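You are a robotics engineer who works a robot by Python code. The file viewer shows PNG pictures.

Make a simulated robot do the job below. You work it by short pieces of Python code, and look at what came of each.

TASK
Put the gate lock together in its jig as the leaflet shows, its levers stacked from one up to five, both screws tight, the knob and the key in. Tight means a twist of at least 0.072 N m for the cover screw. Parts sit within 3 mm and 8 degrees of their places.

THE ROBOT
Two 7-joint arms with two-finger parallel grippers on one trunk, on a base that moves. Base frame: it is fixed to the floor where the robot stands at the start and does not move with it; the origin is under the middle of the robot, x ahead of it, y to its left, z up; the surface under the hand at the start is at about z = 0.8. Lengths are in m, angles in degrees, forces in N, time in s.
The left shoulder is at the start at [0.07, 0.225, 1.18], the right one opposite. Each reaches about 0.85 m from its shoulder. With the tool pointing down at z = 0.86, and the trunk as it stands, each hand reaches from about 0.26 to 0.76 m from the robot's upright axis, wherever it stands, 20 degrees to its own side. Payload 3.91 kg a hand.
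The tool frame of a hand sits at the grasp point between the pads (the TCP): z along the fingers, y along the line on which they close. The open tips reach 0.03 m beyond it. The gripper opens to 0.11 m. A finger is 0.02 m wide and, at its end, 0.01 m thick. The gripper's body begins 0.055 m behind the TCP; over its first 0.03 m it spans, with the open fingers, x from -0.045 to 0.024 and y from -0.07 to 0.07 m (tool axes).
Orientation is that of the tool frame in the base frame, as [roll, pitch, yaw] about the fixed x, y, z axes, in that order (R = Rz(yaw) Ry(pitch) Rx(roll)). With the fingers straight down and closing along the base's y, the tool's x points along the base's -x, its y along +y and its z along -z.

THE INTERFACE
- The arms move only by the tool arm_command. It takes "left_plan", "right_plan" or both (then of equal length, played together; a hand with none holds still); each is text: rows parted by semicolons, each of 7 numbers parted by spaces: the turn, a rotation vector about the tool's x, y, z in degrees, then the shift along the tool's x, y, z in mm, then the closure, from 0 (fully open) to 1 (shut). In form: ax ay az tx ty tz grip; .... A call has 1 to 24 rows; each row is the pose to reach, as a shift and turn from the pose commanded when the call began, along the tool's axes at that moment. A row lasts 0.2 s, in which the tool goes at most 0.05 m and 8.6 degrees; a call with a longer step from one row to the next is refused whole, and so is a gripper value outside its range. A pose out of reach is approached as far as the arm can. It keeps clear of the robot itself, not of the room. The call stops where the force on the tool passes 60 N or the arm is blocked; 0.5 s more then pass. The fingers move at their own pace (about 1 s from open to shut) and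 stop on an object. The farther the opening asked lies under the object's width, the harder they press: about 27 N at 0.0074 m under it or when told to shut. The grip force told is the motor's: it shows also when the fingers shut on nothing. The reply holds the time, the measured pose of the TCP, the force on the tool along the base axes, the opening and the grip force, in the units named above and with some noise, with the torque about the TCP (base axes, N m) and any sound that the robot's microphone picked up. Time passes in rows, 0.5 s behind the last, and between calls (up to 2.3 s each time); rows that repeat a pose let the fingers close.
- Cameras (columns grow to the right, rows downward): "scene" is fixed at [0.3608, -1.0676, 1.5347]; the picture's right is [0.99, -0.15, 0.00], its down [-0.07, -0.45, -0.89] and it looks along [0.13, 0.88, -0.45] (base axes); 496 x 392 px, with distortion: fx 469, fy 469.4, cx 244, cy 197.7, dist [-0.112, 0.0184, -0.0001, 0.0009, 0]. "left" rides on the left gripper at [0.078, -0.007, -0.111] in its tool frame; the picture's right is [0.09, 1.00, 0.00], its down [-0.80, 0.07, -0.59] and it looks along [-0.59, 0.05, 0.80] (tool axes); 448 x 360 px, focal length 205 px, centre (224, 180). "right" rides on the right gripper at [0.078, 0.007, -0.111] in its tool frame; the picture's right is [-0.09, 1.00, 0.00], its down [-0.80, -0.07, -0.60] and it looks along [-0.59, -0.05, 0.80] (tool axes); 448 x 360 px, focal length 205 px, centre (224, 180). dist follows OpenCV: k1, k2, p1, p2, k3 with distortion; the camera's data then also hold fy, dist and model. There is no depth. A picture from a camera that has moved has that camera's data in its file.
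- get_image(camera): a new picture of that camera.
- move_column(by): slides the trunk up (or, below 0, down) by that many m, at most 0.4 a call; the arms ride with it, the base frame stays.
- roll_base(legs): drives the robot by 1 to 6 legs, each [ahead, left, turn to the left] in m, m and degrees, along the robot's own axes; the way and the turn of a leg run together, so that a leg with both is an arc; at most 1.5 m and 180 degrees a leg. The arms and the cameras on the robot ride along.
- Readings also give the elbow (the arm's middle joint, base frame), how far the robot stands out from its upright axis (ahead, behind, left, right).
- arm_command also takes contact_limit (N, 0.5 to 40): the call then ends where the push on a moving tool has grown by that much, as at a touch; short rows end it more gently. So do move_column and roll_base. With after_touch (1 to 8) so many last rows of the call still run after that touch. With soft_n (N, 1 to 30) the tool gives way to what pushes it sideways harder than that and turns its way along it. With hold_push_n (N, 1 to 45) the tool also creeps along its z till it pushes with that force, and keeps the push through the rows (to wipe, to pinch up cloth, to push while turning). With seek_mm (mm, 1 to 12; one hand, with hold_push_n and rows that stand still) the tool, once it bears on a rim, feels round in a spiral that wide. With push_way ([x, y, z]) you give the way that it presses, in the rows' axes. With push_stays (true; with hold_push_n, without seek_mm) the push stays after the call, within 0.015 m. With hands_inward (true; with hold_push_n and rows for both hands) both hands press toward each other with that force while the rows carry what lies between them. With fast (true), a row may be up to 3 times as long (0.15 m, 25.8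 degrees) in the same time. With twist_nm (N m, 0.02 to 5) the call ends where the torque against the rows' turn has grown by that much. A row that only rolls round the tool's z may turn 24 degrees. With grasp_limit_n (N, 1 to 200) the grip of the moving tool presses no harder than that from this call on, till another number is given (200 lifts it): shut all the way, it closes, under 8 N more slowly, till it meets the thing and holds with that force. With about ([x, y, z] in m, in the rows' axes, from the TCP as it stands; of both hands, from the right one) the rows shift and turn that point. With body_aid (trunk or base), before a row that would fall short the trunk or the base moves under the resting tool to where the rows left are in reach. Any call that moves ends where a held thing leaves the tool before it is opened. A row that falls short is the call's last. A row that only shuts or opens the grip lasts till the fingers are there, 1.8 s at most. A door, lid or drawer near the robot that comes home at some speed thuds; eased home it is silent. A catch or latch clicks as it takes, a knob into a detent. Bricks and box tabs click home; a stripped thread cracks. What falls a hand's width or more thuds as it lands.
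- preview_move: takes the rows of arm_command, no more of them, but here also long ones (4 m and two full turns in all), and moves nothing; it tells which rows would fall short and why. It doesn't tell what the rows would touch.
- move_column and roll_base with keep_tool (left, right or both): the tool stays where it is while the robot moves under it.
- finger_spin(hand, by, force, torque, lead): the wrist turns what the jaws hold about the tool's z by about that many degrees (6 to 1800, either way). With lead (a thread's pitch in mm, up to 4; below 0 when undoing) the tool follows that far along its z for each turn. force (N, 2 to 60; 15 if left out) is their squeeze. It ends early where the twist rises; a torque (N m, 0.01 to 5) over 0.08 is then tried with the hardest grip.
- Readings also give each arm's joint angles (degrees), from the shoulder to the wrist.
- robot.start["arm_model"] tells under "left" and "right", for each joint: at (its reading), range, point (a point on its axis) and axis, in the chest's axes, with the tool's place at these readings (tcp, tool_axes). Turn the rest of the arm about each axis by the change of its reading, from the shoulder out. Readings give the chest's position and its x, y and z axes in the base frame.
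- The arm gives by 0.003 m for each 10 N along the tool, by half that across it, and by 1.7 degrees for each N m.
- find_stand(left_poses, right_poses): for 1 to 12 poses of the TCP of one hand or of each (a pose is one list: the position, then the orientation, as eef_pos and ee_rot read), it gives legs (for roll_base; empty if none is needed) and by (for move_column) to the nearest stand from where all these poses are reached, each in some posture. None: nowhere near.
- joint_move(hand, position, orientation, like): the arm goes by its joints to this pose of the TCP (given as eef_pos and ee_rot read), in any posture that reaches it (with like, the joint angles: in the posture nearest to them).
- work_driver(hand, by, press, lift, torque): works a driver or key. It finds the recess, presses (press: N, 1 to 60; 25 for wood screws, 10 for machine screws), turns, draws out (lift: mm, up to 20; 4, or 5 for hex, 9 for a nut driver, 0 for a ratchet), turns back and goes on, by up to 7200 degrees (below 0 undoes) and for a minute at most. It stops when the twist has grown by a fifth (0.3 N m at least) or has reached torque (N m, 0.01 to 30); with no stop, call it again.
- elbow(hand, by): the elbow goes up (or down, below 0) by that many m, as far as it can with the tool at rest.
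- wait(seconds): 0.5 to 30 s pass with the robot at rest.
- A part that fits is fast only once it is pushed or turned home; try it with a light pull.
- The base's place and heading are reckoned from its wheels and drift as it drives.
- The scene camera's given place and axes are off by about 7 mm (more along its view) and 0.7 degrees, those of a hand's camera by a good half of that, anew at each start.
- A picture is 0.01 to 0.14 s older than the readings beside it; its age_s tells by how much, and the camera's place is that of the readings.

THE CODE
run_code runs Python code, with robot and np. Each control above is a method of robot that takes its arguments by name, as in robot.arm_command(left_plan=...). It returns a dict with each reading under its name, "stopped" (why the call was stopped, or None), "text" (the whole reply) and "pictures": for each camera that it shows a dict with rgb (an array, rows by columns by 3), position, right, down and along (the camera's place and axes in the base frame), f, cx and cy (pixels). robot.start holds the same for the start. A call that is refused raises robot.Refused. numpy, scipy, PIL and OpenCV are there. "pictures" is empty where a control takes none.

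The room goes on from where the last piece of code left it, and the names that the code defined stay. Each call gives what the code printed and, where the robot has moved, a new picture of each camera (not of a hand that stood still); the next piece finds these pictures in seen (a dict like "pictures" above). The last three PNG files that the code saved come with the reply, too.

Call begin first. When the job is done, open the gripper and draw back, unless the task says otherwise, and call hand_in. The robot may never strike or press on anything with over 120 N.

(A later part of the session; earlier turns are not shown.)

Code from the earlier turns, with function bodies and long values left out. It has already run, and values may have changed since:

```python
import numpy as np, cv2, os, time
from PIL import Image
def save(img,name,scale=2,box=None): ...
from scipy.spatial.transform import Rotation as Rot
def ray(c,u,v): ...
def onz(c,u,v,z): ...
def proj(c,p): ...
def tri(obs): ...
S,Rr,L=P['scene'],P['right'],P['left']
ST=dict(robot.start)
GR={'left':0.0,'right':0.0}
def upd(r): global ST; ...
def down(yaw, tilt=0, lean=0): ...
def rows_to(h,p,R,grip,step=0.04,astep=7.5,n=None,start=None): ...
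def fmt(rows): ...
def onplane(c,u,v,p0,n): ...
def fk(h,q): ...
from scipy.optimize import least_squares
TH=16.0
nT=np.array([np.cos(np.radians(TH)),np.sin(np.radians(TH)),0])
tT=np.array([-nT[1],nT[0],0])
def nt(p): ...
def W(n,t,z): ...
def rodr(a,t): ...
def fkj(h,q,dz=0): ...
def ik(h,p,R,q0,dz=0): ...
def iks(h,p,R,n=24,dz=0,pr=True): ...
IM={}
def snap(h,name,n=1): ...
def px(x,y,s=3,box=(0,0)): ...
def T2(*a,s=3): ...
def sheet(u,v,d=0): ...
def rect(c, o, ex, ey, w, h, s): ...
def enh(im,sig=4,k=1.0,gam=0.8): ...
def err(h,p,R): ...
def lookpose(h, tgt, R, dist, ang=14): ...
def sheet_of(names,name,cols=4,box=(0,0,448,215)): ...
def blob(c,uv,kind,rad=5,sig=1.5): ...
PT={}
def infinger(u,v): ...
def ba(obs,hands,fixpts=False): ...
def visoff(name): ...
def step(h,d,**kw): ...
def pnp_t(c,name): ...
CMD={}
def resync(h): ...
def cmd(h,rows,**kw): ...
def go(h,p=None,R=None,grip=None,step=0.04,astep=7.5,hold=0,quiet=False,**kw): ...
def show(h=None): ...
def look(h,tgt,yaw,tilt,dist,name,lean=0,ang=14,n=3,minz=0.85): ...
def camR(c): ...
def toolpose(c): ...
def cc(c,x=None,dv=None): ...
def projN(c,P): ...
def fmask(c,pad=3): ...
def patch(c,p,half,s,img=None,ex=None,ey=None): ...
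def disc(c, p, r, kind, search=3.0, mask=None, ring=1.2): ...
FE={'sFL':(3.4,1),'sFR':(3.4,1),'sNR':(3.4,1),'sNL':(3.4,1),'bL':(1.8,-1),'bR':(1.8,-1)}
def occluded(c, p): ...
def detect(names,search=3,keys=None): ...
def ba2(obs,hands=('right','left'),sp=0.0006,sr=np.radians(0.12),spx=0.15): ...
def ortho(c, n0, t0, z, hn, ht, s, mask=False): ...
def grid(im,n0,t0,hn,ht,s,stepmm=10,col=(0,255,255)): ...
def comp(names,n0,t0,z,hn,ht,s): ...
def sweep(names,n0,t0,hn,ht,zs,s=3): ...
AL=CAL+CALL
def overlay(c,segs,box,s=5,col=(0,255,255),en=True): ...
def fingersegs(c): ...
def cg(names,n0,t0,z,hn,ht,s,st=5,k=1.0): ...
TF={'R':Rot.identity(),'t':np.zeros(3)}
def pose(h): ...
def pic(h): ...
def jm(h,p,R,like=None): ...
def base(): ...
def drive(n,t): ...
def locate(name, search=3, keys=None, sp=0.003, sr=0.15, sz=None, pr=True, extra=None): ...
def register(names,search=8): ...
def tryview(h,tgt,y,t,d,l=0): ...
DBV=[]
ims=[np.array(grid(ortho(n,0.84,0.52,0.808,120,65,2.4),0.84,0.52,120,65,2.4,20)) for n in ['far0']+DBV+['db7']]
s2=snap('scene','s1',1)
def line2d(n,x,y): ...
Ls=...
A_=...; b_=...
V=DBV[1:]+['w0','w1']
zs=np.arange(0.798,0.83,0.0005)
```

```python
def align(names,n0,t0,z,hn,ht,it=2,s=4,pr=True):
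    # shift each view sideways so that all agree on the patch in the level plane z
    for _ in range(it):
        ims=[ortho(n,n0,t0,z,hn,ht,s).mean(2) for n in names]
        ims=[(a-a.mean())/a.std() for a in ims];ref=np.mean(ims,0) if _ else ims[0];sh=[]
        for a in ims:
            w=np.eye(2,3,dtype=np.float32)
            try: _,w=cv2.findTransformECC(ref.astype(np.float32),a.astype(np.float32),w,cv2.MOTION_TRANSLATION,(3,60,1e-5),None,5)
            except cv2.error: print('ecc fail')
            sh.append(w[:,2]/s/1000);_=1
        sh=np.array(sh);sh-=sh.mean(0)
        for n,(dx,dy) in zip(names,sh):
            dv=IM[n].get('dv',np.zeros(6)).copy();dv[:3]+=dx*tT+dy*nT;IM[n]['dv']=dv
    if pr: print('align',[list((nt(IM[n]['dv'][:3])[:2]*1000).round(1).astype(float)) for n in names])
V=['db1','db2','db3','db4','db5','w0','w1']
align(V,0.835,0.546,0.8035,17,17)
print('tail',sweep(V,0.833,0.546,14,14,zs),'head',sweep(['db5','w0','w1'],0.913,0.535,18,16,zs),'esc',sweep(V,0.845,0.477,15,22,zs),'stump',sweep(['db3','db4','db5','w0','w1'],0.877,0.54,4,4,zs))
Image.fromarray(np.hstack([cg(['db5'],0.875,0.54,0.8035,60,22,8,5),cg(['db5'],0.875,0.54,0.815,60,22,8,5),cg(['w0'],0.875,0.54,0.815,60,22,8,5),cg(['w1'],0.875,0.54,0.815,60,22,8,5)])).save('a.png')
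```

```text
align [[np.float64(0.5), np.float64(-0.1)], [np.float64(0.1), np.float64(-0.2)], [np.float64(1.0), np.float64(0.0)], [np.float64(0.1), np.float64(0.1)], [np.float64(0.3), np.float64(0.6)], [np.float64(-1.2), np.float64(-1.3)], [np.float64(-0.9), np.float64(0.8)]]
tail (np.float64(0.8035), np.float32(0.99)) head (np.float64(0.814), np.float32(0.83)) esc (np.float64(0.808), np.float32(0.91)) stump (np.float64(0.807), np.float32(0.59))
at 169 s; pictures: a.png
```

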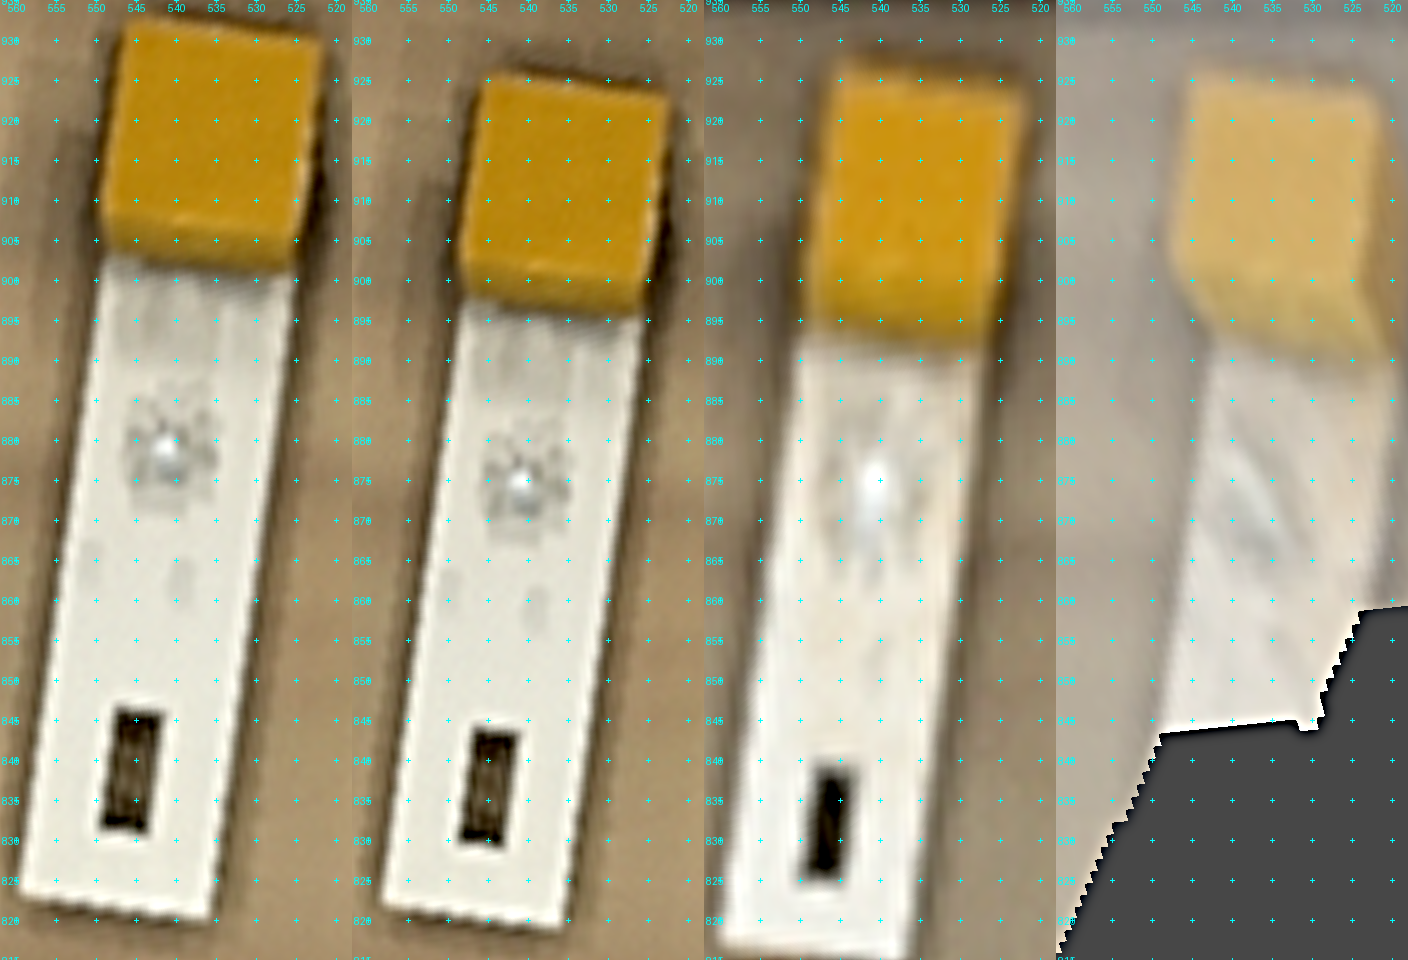

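```python
def tip2tcp(tip,R): return np.array(tip)-R.apply([0,0,0.03])
def reach(h,p,R,bn=None,bt=None,dz=0,q0=None,pr=True):
    b=base();sh=W((bn-b[0]) if bn is not None else 0,(bt-b[1]) if bt is not None else 0,0)
    pp=TF['R'].inv().apply(np.array(p)-sh-TF['t']);RR=TF['R'].inv()*R;best=None
    for j7 in(-120,0,120):
        q,e_,m=ik(h,pp,RR,list(q0 or [100,35,-112,90,-65,5])[:6]+[j7],dz)
        if best is None or (round(e_/2),-m)<(round(best[1]/2),-best[2]): best=(q,e_,m)
    if pr: print('  ',h,'err',round(best[1]),'margin',round(best[2]),best[0].round(0))
    return best
for bn,bt,dz in[(0.16,0.12,0),(0.19,0.16,0),(0.19,0.16,-0.04),(0.19,0.22,0)]:
  for tilt in(15,25):
    print(bn,bt,dz,tilt)
    R=down(8.4,tilt);reach('left',tip2tcp(W(0.909,0.536,0.8065),R),R,bn,bt,dz);reach('left',tip2tcp(W(0.86,0.536,0.87),R),R,bn,bt,dz)
    R=down(106,tilt);reach('left',tip2tcp(W(0.4957,0.114,0.827),R),R,bn,bt,dz);reach('left',tip2tcp(W(0.4957,0.114,0.89),R),R,bn,bt,dz)
print(ST['chest position'])
```

```text
0.16 0.12 0 15
   left err 124 margin 0 [  83.   20. -147.   10.  -13.   59.  139.]
   left err 0 margin 16 [  93.   30. -112.   25.  -68.   22.   84.]
   left err 0 margin 15 [ 112.   -8. -119.  106.  -68.   18.  -71.]
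   left err 0 margin 17 [ 124.   -6. -116.  110.  -66.   28.  -70.]
0.16 0.12 0 25
   left err 0 margin 15 [  83.   25. -122.   17.  -43.   31.   97.]
   left err 0 margin 23 [ 87.  48. -91.  51. -61.   2.  86.]
   left err 0 margin 4 [ 112.  -19. -122.   97.  -74.   26.  -73.]
   left err 0 margin 6 [ 126.  -17. -119.  102.  -71.   36.  -73.]
0.19 0.16 0 15
   left err 0 margin 16 [  86.   20. -126.   18.  -55.   33.   97.]
   left err 0 margin 16 [  95.   42. -104.   53.  -68.    8.   96.]
   left err 0 margin 8 [ 111.  -15. -116.  103.  -69.   20.  -66.]
   left err 0 margin 10 [ 124.  -13. -112.  107.  -66.   30.  -65.]
0.19 0.16 0 25
   left err 0 margin 28 [ 77.  39. -84.  43. -56.  -3.  83.]
   left err 0 margin 23 [ 86.  54. -90.  68. -61.  -4.  96.]
   left err 3 margin 0 [ 105.  -23. -115.   91.  -83.   23.  -72.]
   left err 1 margin 0 [ 123.  -23. -113.   97.  -76.   37.  -70.]
0.19 0.16 -0.04 15
   left err 0 margin 18 [  90.   22. -121.   20.  -62.   29.   92.]
   left err 0 margin 14 [ 101.   42. -109.   54.  -70.   12.   97.]
   left err 0 margin 9 [ 119.  -14. -113.  106.  -67.   27.  -65.]
   left err 0 margin 12 [ 131.  -11. -110.  108.  -65.   37.  -65.]
0.19 0.16 -0.04 25
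   left err 0 margin 24 [ 83.  41. -88.  46. -60.  -1.  87.]
   left err 0 margin 20 [ 94.  54. -95.  69. -64.  -1.  99.]
   left err 2 margin 0 [ 116.  -23. -114.   95.  -79.   32.  -71.]
   left err 0 margin 0 [ 134.  -23. -113.  100.  -70.   46.  -69.]
0.19 0.22 0 15
   left err 0 margin 20 [  85.   20. -104.   23.  -64.   12.   91.]
   left err 0 margin 16 [  95.   39. -104.   59.  -68.    5.  105.]
   left err 3 margin 0 [ 103.  -23. -111.   87.  -79.   18.  -72.]
   left err 1 margin 0 [ 121.  -23. -110.   93.  -71.   33.  -68.]
0.19 0.22 0 25
   left err 0 margin 27 [ 76.  38. -83.  50. -57.  -9.  90.]
   left err 0 margin 22 [ 86.  50. -90.  73. -62.  -8. 104.]
   left err 72 margin 0 [ 103.  -23. -115.   76.  -84.   25.  -78.]
   left err 62 margin 0 [ 117.  -23. -111.   81.  -84.   36.  -78.]
[0.1244, 0.1618, 1.1699]
at 169 s; pictures: none, as the robot has not moved
```

```python
go('left',W(0.68,0.45,0.95),down(196,-15),quiet=True)
go('right',W(0.50,-0.22,1.0),quiet=True)
drive(0.19,0.15)
go('left',W(0.74,0.50,0.93),down(286,0),quiet=True)
go('left',W(0.76,0.53,0.93),down(8.4,20),quiet=True)
def gw(w): return float(np.clip(1-w/0.11,0,1))
Rb=down(8.4,20)
go('left',tip2tcp(W(0.895,0.538,0.85),Rb),Rb,grip=gw(0.045),hold=3);c=snap('left','pb0',3)
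Image.fromarray(np.hstack([cg(['pb0'],0.875,0.54,0.8035,60,30,8,5),cg(['pb0'],0.875,0.54,0.815,60,30,8,5)])).save('a.png')
```

```text
base [ 0.1915  0.1507 -0.3912] None
left nt [0.8874 0.5406 0.8752] yaw 8.3 z [ 0.338 -0.042 -0.94 ] F [-0.4  0.3 -0.1] T [0.01, -0.04, 0.03] w 0.0444 gf 0.1 q [  94   38 -113   46  -56   15   97] | stop None
at 182 s; pictures: scene, right, left, a.png
```

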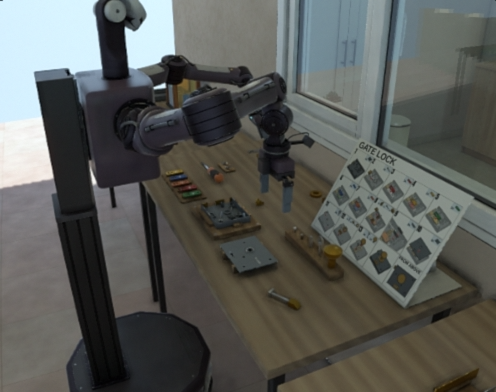

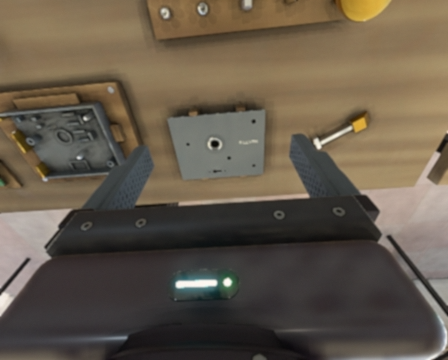

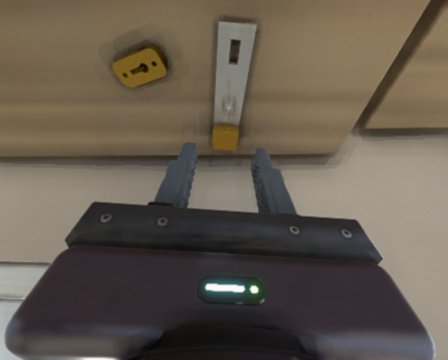

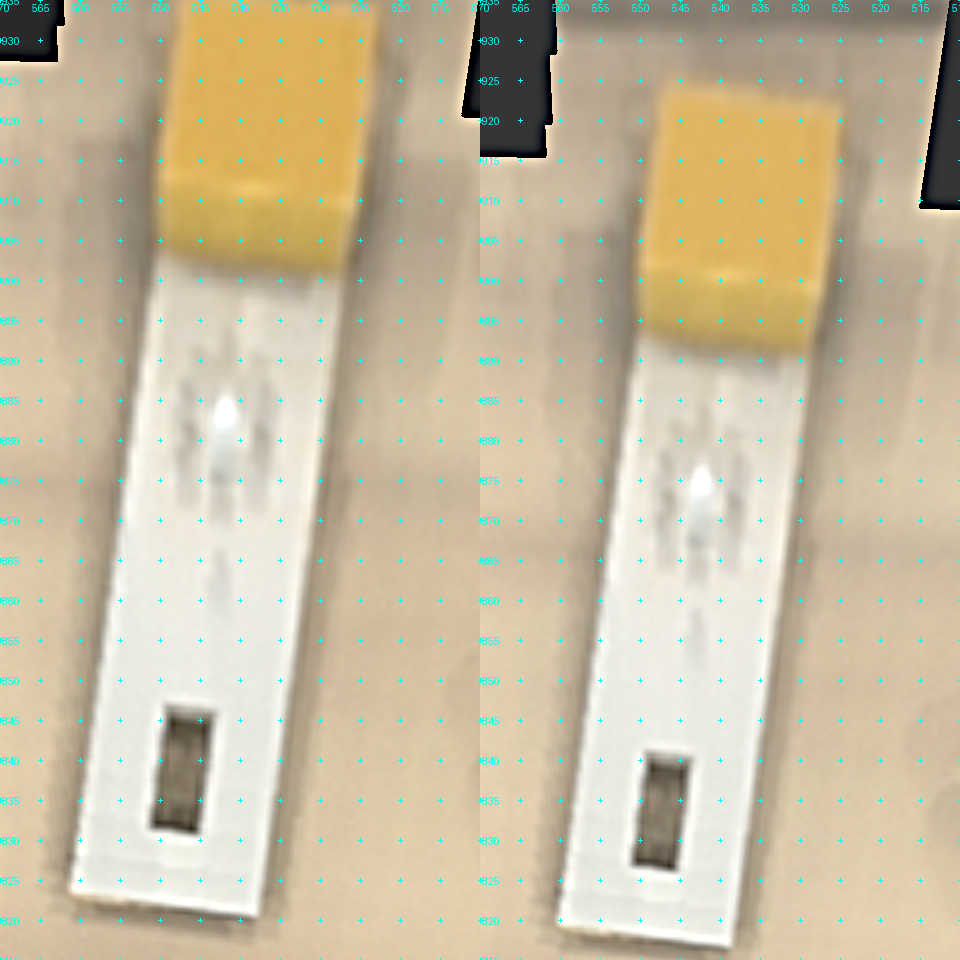

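```python
go('left',tip2tcp(W(0.9085,0.5379,0.83),Rb),Rb,quiet=True)
go('left',tip2tcp(W(0.9085,0.5379,0.807),Rb),Rb,step=0.006,hold=2,contact_limit=6);c=snap('left','pb1',3)
def tipof(c): c=cc(c) if isinstance(c,str) else c;return c['P']+c['M'][:,2]*0.03
print(nt(tipof('pb1')))
Image.fromarray(np.hstack([np.array(grid(enh(ortho('pb1',0.875,0.54,z,60,35,8),6),0.875,0.54,60,35,8,5)) for z in(0.8035,0.815)])).save('a.png')
```

```text
left nt [0.8999 0.5381 0.8357] yaw 8.3 z [ 0.338 -0.044 -0.94 ] F [ 0.4 -0.  -0.3] T [0.03, 0.01, 0.02] w 0.0444 gf 0.1 q [  88   33 -113   36  -53   17   96] | stop None
[0.9092 0.5359 0.8071]
at 184 s; pictures: scene, left, a.png
```

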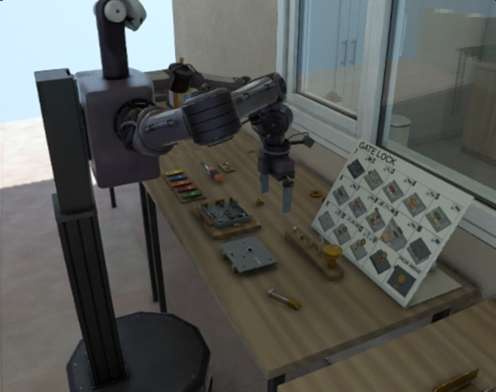

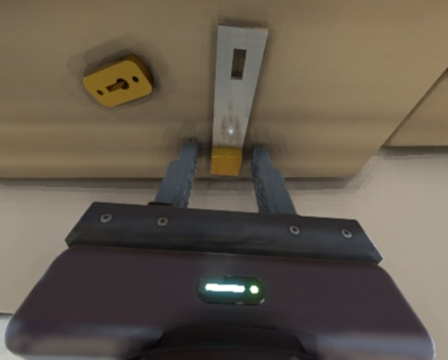

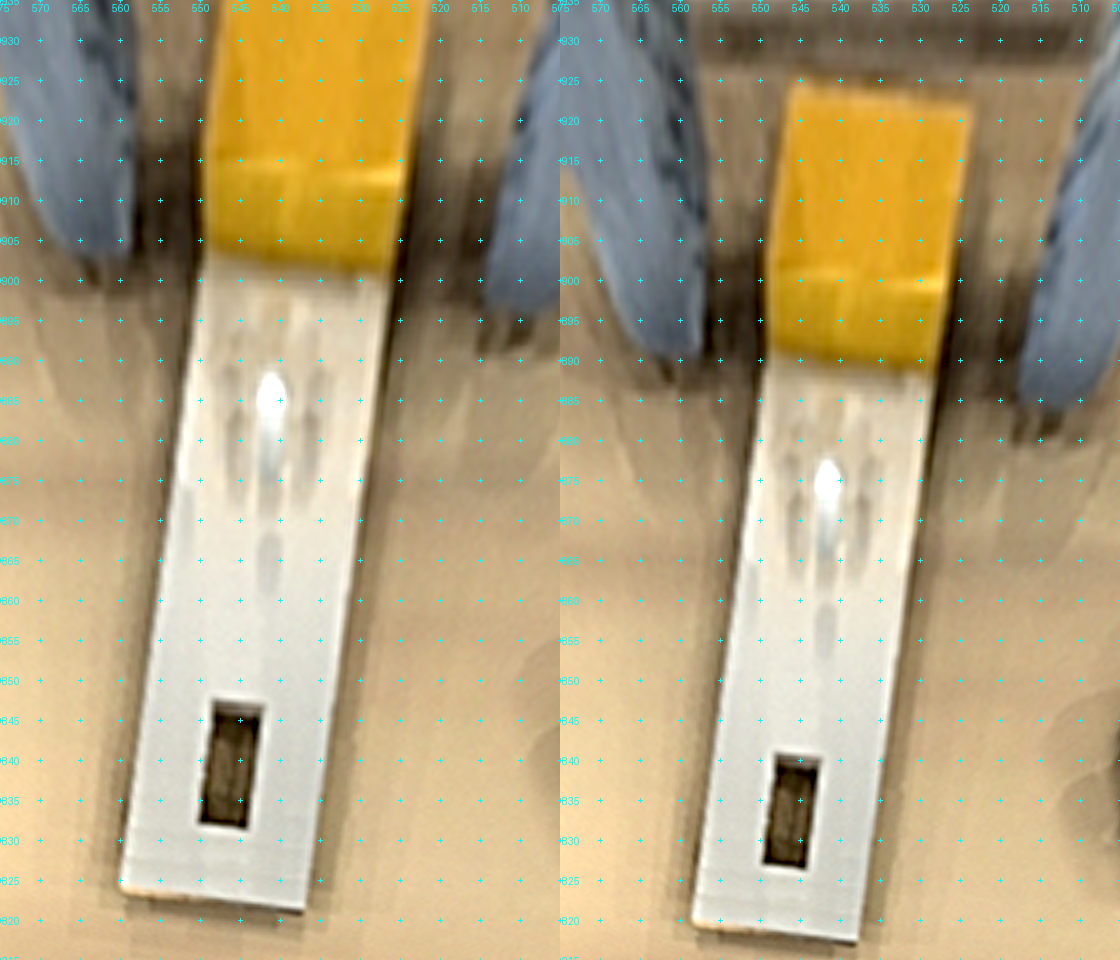

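```python
def grip(h,g,n=1,**kw):
    r=cmd(h,[[0,0,0,0,0,0,g]]*n,**kw);show(h);return r
grip('left',1.0,2);snap('left','pb2',3)
go('left',CMD['left'][0]+[0,0,0.03],step=0.01,hold=1);snap('left','pb3',3)
Image.fromarray(np.hstack([overlay(n,[],(185,10,285,190),6) for n in('pb2','pb3')])).save('a.png')
Image.fromarray(np.hstack([np.array(grid(enh(ortho('pb2',0.875,0.54,z,60,35,8),6),0.875,0.54,60,35,8,5)) for z in(0.8035,0.815)])).save('b.png');print(nt(tipof('pb2')))
```

```text
left nt [0.8997 0.5381 0.8355] yaw 8.2 z [ 0.34  -0.047 -0.939] F [ 0.8 -0.3  1.8] T [0.03, 0.13, -0.07] w 0.0233 gf 26.7 q [  88   33 -113   36  -52   17   96] | stop None
left nt [0.8994 0.5379 0.8647] yaw 8.2 z [ 0.34  -0.048 -0.939] F [-0.9  0.5 -1.4] T [-0.03, 0.0, -0.02] w 0.0233 gf 27.2 q [  91   35 -112   39  -56   16   95] | stop None
[0.9092 0.5359 0.807 ]
at 186 s; pictures: scene, left, a.png, b.png
```

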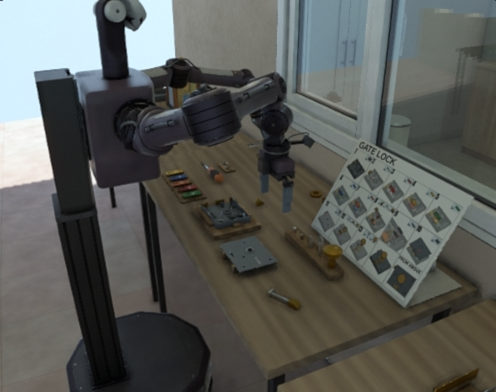

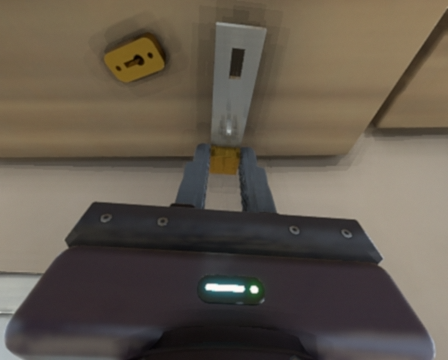

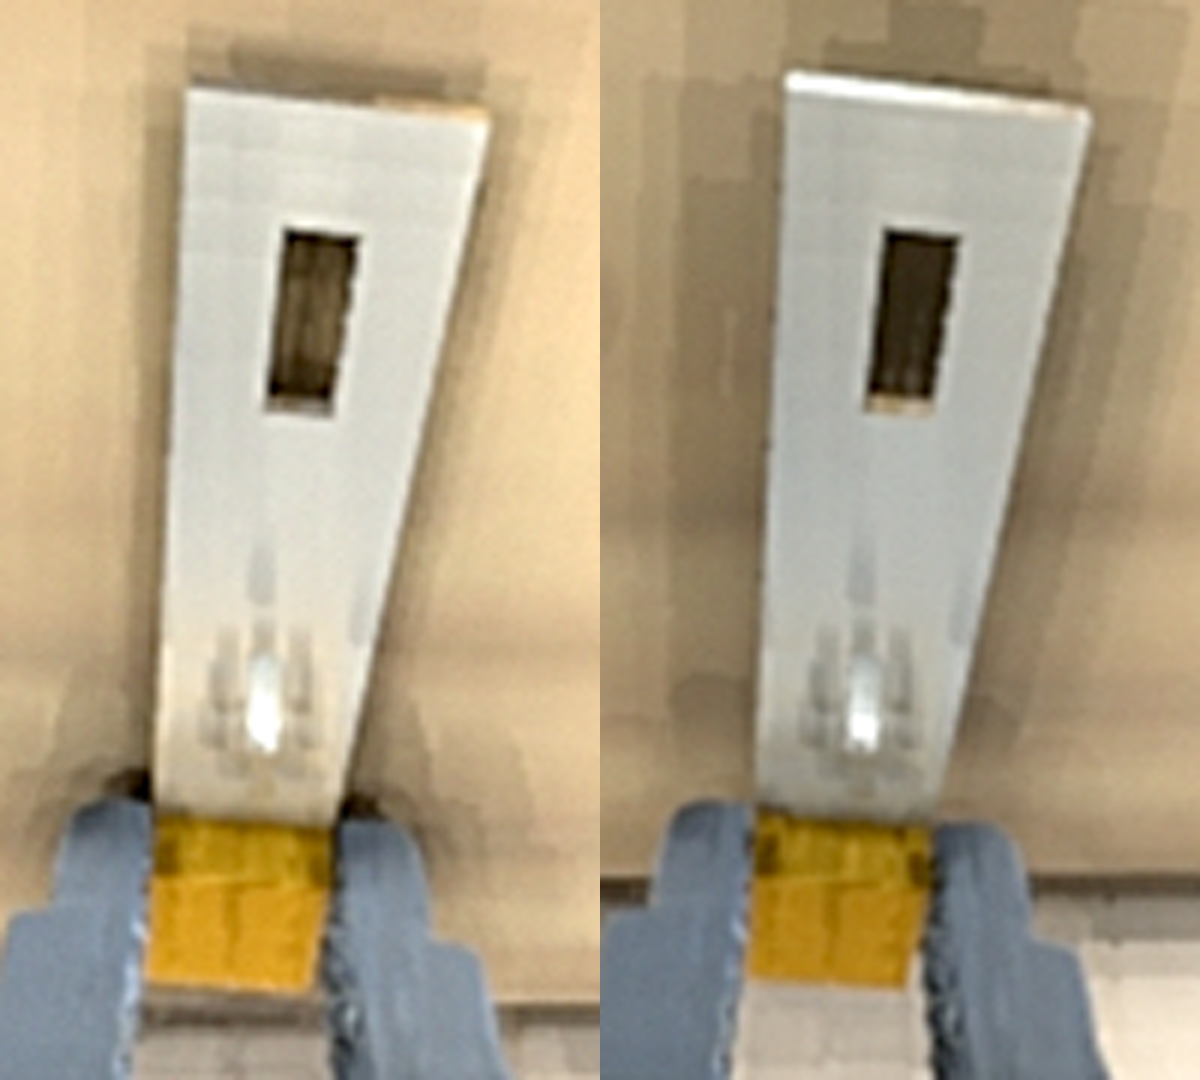

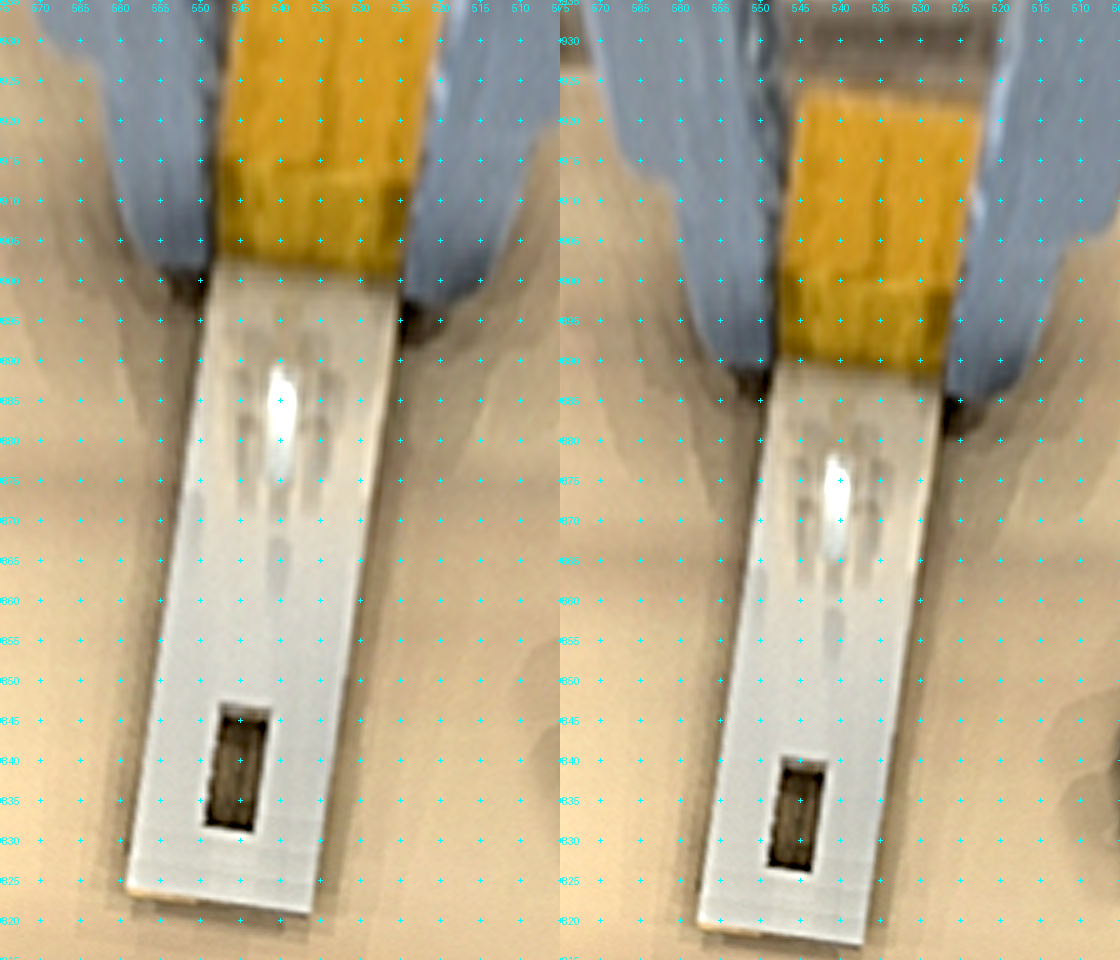

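```python
HELD={}
def Rz(a): return Rot.from_euler('z',TH+a,degrees=True)   # a: heading from +n toward +t
def sethold(name,O,a):
    c=cc(name);Rt=Rot.from_matrix(c['M']);HELD[c['h']]=(Rt.inv().apply(O-c['P']),Rt.inv()*Rz(a));print('held at',(HELD[c['h']][0]*1000).round(1))
def toolfor(h,O,a,Rp=None):
    pt,Rt=HELD[h];R=(Rz(a) if Rp is None else Rp)*Rt.inv();return np.array(O)-R.apply(pt),R
def partpose(name):
    c=cc(name);pt,Rt=HELD[c['h']];R=Rot.from_matrix(c['M']);return c['P']+R.apply(pt),R*Rt
def parterr(name,O,a):
    p,R=partpose(name);return O-p,(Rz(a)*R.inv()).as_rotvec(degrees=True)
def goyaw(h,p,y0,y1,tilt=0,t1=None,**kw):
    # turn the long way round if need be
    n=int(np.ceil(abs(y1-y0)/90));p0=CMD[h][0].copy()
    for i in range(1,n+1):
        r=go(h,p0+(np.array(p)-p0)*i/n,down(y0+(y1-y0)*i/n,tilt if t1 is None else tilt+(t1-tilt)*i/n),quiet=True,**kw)
        if r['stopped']: break
sethold('pb2',W(0.83905,0.5454,0.8035),-7.96)
go('left',W(0.82,0.52,0.93),quiet=True)
goyaw('left',W(0.66,0.36,0.94),368.2,286,20)
goyaw('left',W(0.54,0.2,0.94),286,196,20);show('left')
goyaw('left',W(0.50,0.11,0.93),196,106,20);show('left')
OB=W(0.49565,0.0440,0.8235)
p,R=toolfor('left',OB+[0,0,0.04],90);go('left',p,R,hold=2)
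snap('left','q0',3);locate('q0',6,sp=0.005,sr=0.5);print(parterr('q0',OB,90))
```

```text
held at [67.7 -0.   9. ]
left nt [0.5389 0.2013 0.9419] yaw 196.4 z [-0.342  0.001 -0.94 ] F [ 0.1 -0.7 -2. ] T [0.01, -0.02, 0.0] w 0.0233 gf 26.6 q [ 116   22 -114  112  -69   37   -1] | stop None
left nt [0.4996 0.1101 0.9315] yaw 105.8 z [ 0.005  0.344 -0.939] F [ 0.5  0.5 -1.7] T [0.0, -0.02, -0.02] w 0.0233 gf 27.2 q [ 129  -16 -114  107  -67   36  -66] | stop None
left nt [0.4963 0.104  0.8979] yaw 105.9 z [ 0.004  0.344 -0.939] F [ 1.4  0.6 -0.6] T [0.02, 0.01, 0.02] w 0.0233 gf 26.6 q [ 122  -18 -115  104  -69   31  -65] | stop None
locate ['sFL', 'sNL', 'bL'] res 0.09 dv [-0.2 -0.8  0.2] [0.03 0.01 0.08]
(array([-0.0003,  0.001 , -0.0431]), array([-0.096 ,  0.0845,  0.2329]))
at 198 s; pictures: scene, left
```

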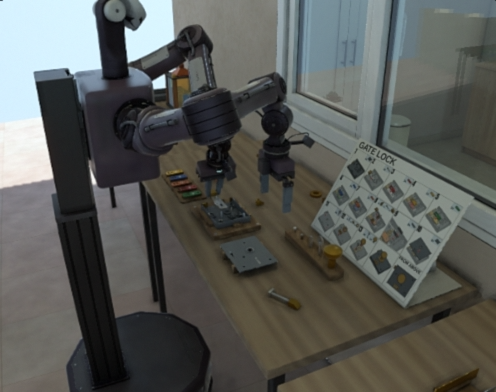

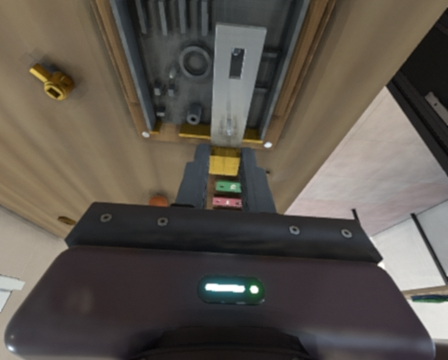

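```python
def Wm(n,t,z): return W(n/1000,t/1000,z/1000)
def circ(n,t,z,r): return np.array([Wm(n+r*np.cos(a),t+r*np.sin(a),z) for a in np.linspace(0,2*np.pi,25)])
def rec(n0,n1,t0,t1,z): return np.array([Wm(a,b,z) for a,b in((n0,t0),(n1,t0),(n1,t1),(n0,t1),(n0,t0))])
CASE=[circ(525.1,108.2,835.7,5.7),circ(477.7,8.1,835.7,5.7),circ(523,66.9,824,9.1),circ(523,66.9,824,11.8),circ(495.6,47.5,838,3),circ(552.8,8.1,838,3),circ(540,73.5,831.5,1.5),
 rec(462.8,478.7,57.2,80.5,824.3),rec(459.3,483.7,126.5,130,835.7),rec(507.7,539.6,126.5,130,835.7),rec(558,567.3,126.5,130,835.7),
 np.array([Wm(a,b,835.7) for a,b in((462.6,126.5),(462.6,-4.4),(564.1,-4.4),(564.1,126.5))]),
 rec(551.6,556.4,86,92.6,828.7),rec(540.7,545.4,86,92.6,828.7),rec(551.5,558.7,109.6,113.6,828.7),
 rec(553.4,556.6,32,50,826),rec(540.1,543.3,32,50,826),rec(528.1,531.3,29.6,47.6,826),rec(514.7,517.9,29.6,47.6,826),rec(542.2,555,20.9,25.2,830.3),rec(516.7,529.3,18.6,22.8,830.3)]
TPL={}
for k,a in dict(ring=(523,66.9,824,14,14),pocket=(476,68.8,824.3,8,17),ribA=(548.3,41,826,10,12),ribB=(523,38.6,826,10,12),stop1=(548.6,23,830.3,9,5),stop2=(523,20.7,830.3,9,5),g1=(548.5,89.3,828.7,10,6),g0=(555,111.6,828.7,6,5)).items():
    g=comp(AL,a[0]/1000,a[1]/1000,a[2]/1000,a[3],a[4],4).mean(2).astype(np.float32)
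    TPL[k]=(a,g);PT[k]=Wm(*a[:3])
def tmatch(c,k,search,m):
    a,g=TPL[k];S_=int(np.ceil(search))
    cor=projN(c,rec(a[0]-a[3],a[0]+a[3],a[1]-a[4],a[1]+a[4],a[2]))
    if cor.min()<1 or cor[:,0].max()>446: return None
    mm=np.zeros(m.shape,np.uint8);cv2.fillConvexPoly(mm,cor[:4].round().astype(np.int32),1)
    if (m&(mm>0)).any(): return None
    im=ortho(c,a[0]/1000,a[1]/1000,a[2]/1000,a[3]+S_,a[4]+S_,4).mean(2).astype(np.float32)
    hp=lambda x:x-cv2.GaussianBlur(x,(0,0),10)
    w=cv2.matchTemplate(hp(im),hp(g),cv2.TM_CCOEFF_NORMED);j,i=np.unravel_index(w.argmax(),w.shape)
    if j in(0,w.shape[0]-1) or i in(0,w.shape[1]-1) or w[j,i]<0.7: return None
    du=(w[j,i-1]-w[j,i+1])/(2*(w[j,i-1]-2*w[j,i]+w[j,i+1]));dv=(w[j-1,i]-w[j+1,i])/(2*(w[j-1,i]-2*w[j,i]+w[j+1,i]))
    return projN(c,PT[k]-tT*(i+du-4*S_)/4000-nT*(j+dv-4*S_)/4000),w[j,i]
OFF=set();HSEG={'left':[],'right':[]}
def heldsegs(c):
    if c['h'] not in HELD or not HSEG[c['h']]: return []
    pt,Rt=HELD[c['h']];R=Rot.from_matrix(c['M'])
    return [c['P']+R.apply(pt)+(R*Rt).apply(np.array(s,float)/1000) for s in HSEG[c['h']]]
def detect(names,search=3,keys=None):
    obs=[]
    for n in names:
        c=cc(n);m=fmask(c,1);hs=heldsegs(c)
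        if hs:
            mm=np.zeros(m.shape,np.uint8);cv2.fillConvexPoly(mm,cv2.convexHull(projN(c,np.vstack(hs)).round().astype(np.int32)),1);m=m|(mm>0)
        for k in (keys or list(FE)+list(TPL)):
            if k in OFF: continue
            if k in TPL:
                b=tmatch(c,k,search,m)
                if b is not None: obs.append((n,k,b[0]))
                continue
            if occluded(c,PT[k]): continue
            b=disc(c,PT[k],FE[k][0],FE[k][1],search,m)
            if b is not None and b[1]>(12 if FE[k][1]>0 else 6): obs.append((n,k,b[0]))
    return obs
def locate(name,search=3,keys=None,sp=0.002,sr=0.15,sz=None,pr=True):
    c0=IM[name];c0['dv']=c0.get('dv',np.zeros(6))
    for s_ in (search,2):
        obs=detect([name],s_,keys)
        if len(obs)==0: print('no marks');return cc(c0)
        def f(x):
            c=cc(c0,dv=x);r=np.concatenate([(projN(c,PT[k])-uv)/(0.35 if k in TPL else 0.15) for _,k,uv in obs])
            r=np.sign(r)*np.sqrt(8*(np.sqrt(1+r*r/4)-1))
            return np.r_[r,x[:3]/[sp,sp,sz or min(sp,0.001)],x[3:]/np.radians([0.08,0.08,sr])]
        s=least_squares(f,c0['dv'],x_scale=0.001);c0['dv']=s.x
    c=cc(c0)
    if pr: print('locate',' '.join('%s:%.1f'%(k,np.linalg.norm(projN(c,PT[k])-uv)) for _,k,uv in obs),'dv',(nt(s.x[:3])*1000).round(1),np.degrees(s.x[3:]).round(2))
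    return c
def box2(x0,x1,y0,y1,z): return [(x0,y0,z),(x1,y0,z),(x1,y1,z),(x0,y1,z),(x0,y0,z)]
HSEG['left']=[box2(-7.8,7.8,-3.2,3.2,0),box2(-17.2,62.5,-11.7,11.7,0),box2(62.5,86,-11.7,11.7,11.5)]
def view(name,box=(120,0,330,200),s=6,fn='a.png',extra=[]):
    c=cc(name);im=overlay(c,CASE+extra+[(x,(255,0,255)) for x in heldsegs(c)],box,s)
    if fn: Image.fromarray(im).save(fn)
    return im
for n in ['cl3','cr5','q0']:
    if n!='q0': sv=HSEG['left'];HSEG['left']=[];old=IM[n]['dv'].copy();print((nt(old[:3])*1000).round(1))
    locate(n)
    if n!='q0': HSEG['left']=sv;IM[n]['dv']=old
view('q0');
```

```text
[-0.3  0.7  0.3]
locate sNR:0.1 sNL:0.2 bL:0.2 bR:0.2 ring:0.1 pocket:0.3 ribA:0.3 ribB:0.4 stop1:0.1 stop2:0.1 g1:0.3 g0:0.4 dv [-0.3  0.7  0.3] [ 0.05 -0.01  0.02]
[ 0.6 -0.3  0.2]
locate sFR:0.2 sNR:0.0 bL:0.1 bR:0.1 ring:0.0 pocket:0.2 ribB:0.4 stop1:0.6 stop2:0.0 g1:0.0 g0:0.3 dv [ 0.7 -0.2  0.2] [ 0.01  0.01 -0.05]
locate sFL:0.1 sNL:0.0 bL:0.1 g1:0.1 g0:0.4 dv [-0.2 -0.8  0.3] [0.02 0.   0.07]
at 198 s; pictures: a.png
```

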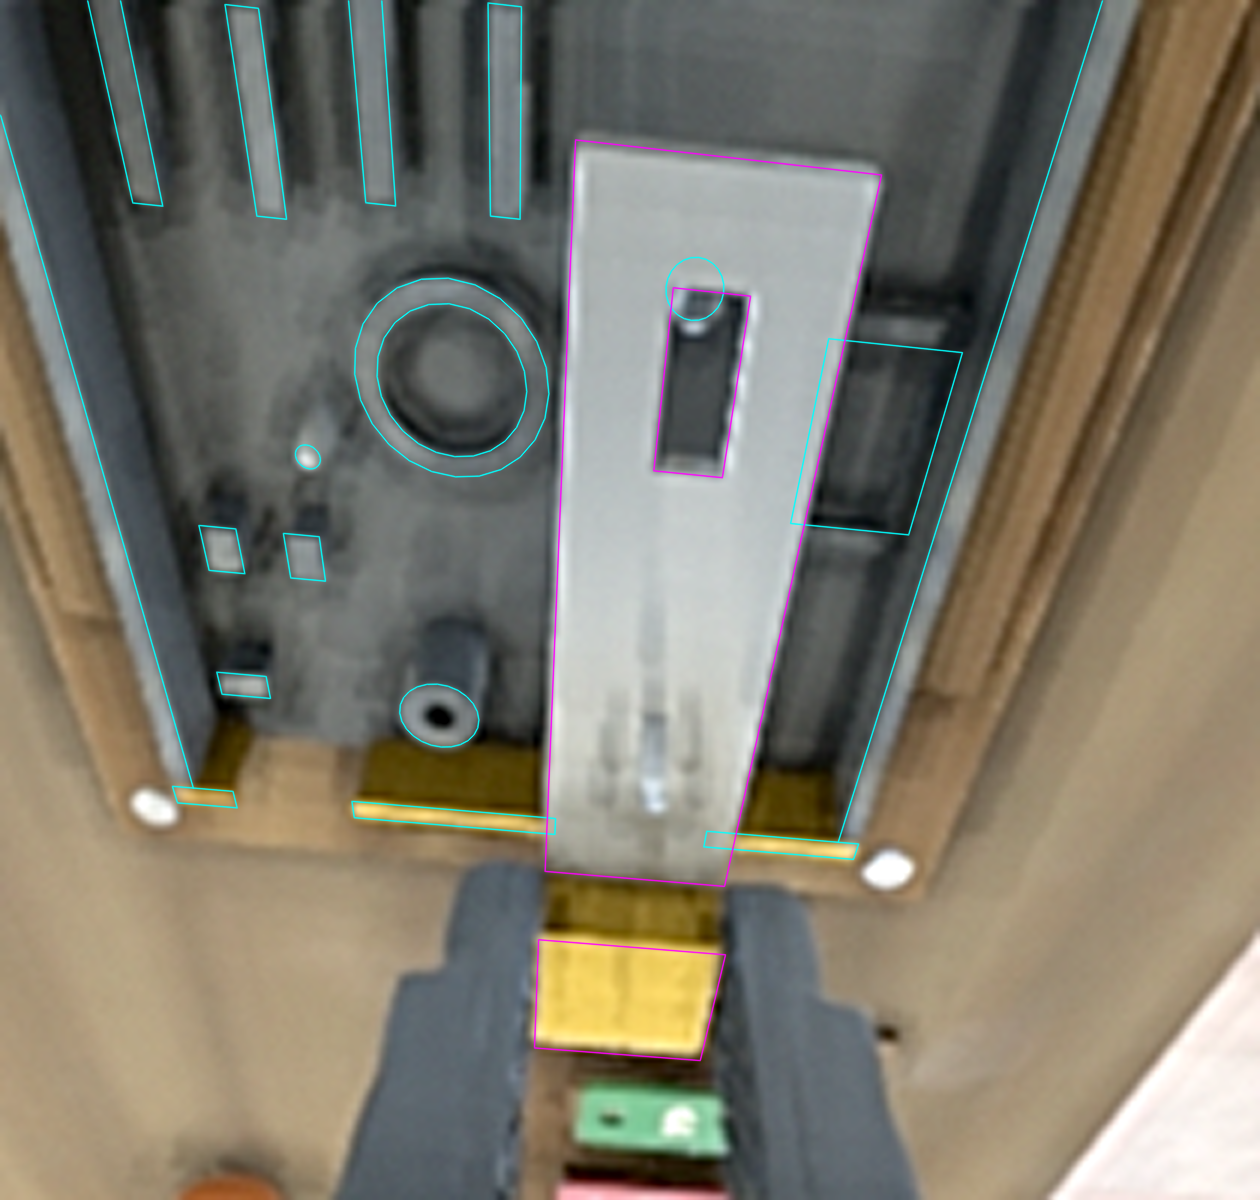

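```python
def nudge(h,d=(0,0,0),rv=(0,0,0),about=None,n=2,**kw):
    # shift the commanded pose by d (world, m) and turn by rv (deg) about the point 'about'
    p,R=CMD[h];dR=Rot.from_rotvec(rv,degrees=True);ab=p if about is None else about
    rows=rows_to(h,ab+dR.apply(p-ab)+d,dR*R,GR[h],step=kw.pop('step',0.02),start=CMD[h]);rows+=[rows[-1]]*(n-1)
    p1=CMD[h][0]+CMD[h][1].apply(np.array(rows[-1][3:6])/1000);R1=dR*R
    r=cmd(h,rows,**kw)
    if not r['stopped']: CMD[h]=(p1,R1)
    return r
def F(h): return nt(np.array(ST.get(h+'_mean force',ST[h+'_wrist_force']) if h+'_mean force' in LAST else ST[h+'_wrist_force'])).round(1)
_upd=upd
def upd(r):
    global LAST
    LAST=r;return _upd(r)
LAST={}
def servo(h,O,a,tol=0.3,it=6,name='sv',zt=1.0,gain=0.9,rot=True):
    for i in range(it):
        snap(h,name,2);locate(name,4,pr=(i==0));e,rv=parterr(name,O,a);en=nt(e)*1000
        print(' err',en.round(2),'rot',rv.round(2),'F',F(h))
        if (np.abs(en[:2]).max()<tol and abs(en[2])<zt and (not rot or np.abs(rv).max()<0.35)) or i==it-1: break
        if abs(en[2])<zt*0.7: e[2]=0
        r=nudge(h,e*(gain if np.abs(en).max()<3 else 1),rv*(0.8 if rot else 0),partpose(name)[0])
        if r['stopped']: print(r['stopped']);break
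    return en
servo('left',OB+[0,0,0.0245],90);view('sv');
```

```text
locate sFL:0.1 sNL:0.0 bL:0.1 g1:0.1 g0:0.4 dv [-0.1 -0.8  0.2] [0.02 0.   0.07]
 err [ -0.     1.09 -18.67] rot [-0.09  0.09  0.25] F [ 1.4  0.6 -0.6]
 err [-0.49  0.47  0.38] rot [ 0.38 -0.02 -0.28] F [ 0.1 -0.8 -1.1]
 err [ 0.23 -0.33  1.23] rot [-0.18 -0.01 -0.27] F [ 0.   0.5 -1.3]
 err [ 0.81 -0.08  0.31] rot [-0.15  0.01  0.22] F [-0.1  1.1 -1.1]
 err [-0.27 -0.    0.01] rot [-0.15 -0.04  0.23] F [-0.7  0.2 -1.1]
at 201 s; pictures: scene, left, a.png
```

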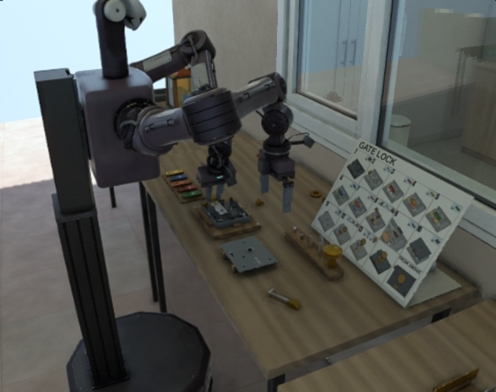

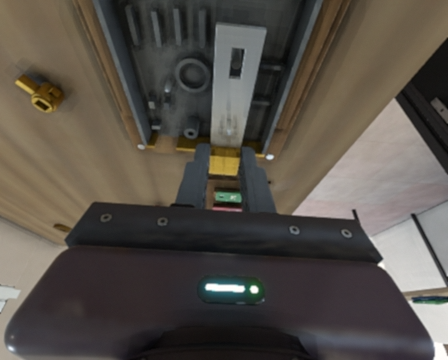

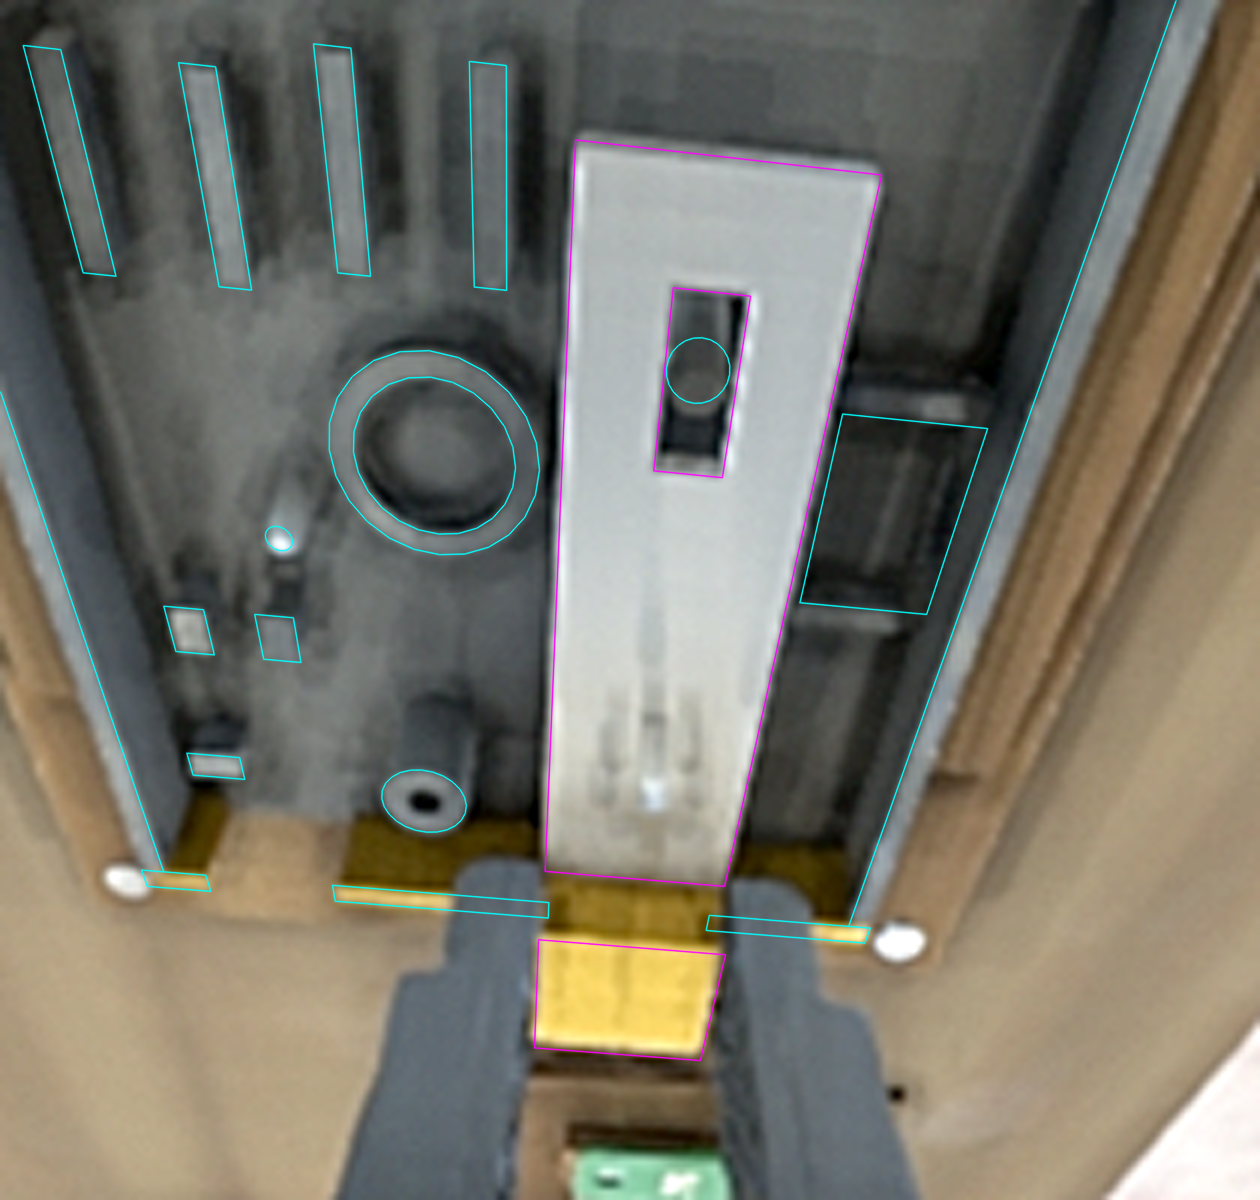

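```python
def descend(h,O,a,zend=0.0,dz=3.0,lim=3.0,gain=0.6,name='sv',maxn=14,fz=2.5,rot=True):
    # lower the held part until its reference is zend mm above O, or it touches
    out=[]
    for i in range(maxn):
        snap(h,name,2);locate(name,4,pr=False);e,rv=parterr(name,O,a);en=nt(e)*1000
        f=F(h);print(' left %.1f'%-en[2],'err',en[:2].round(2),'rot',rv.round(2),'F',f,'T',nt(np.array(ST[h+'_torque'])).round(2),ST['stopped'] or '')
        if (i and ST['stopped']) or -en[2]<zend+0.3 or f[2]>fz: break
        d=e*gain;d[2]=-min(dz,-en[2]-zend)/1000
        nudge(h,d,rv*0.4*rot,partpose(name)[0],n=3,contact_limit=lim)
    return en
descend('left',OB,90,zend=8);view('sv');
```

```text
left 24.5 err [-0.26  0.01] rot [-0.15 -0.04  0.23] F [-0.7  0.2 -1.1] T [-0.01  0.    0.01] 
 left 21.0 err [-1.28 -0.16] rot [ 0.27 -0.23 -0.37] F [ 0.  -0.1 -1. ] T [-0.   -0.01  0.  ] 
 left 19.0 err [-0.36  0.56] rot [0.3  0.21 0.14] F [-0.2  0.3 -1.3] T [-0.02 -0.   -0.02] 
 left 15.0 err [ 0.   -0.24] rot [ 0.21  0.14 -0.04] F [-0.3 -0.2 -1.1] T [0.01 0.01 0.02] 
 left 12.6 err [0.15 0.35] rot [ 0.19  0.18 -0.04] F [-0.2  0.1 -1.3] T [ 0.02 -0.04 -0.02] 
 left 9.2 err [ 0.27 -0.61] rot [ 0.   -0.34 -0.25] F [ 0.7  0.  -1.3] T [ 0.01 -0.05  0.08] 
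 left 8.1 err [0.26 0.06] rot [ 0.02 -0.4  -0.19] F [ 0.5  0.1 -1.1] T [0.04 0.04 0.06]
at 206 s; pictures: scene, left, a.png
```

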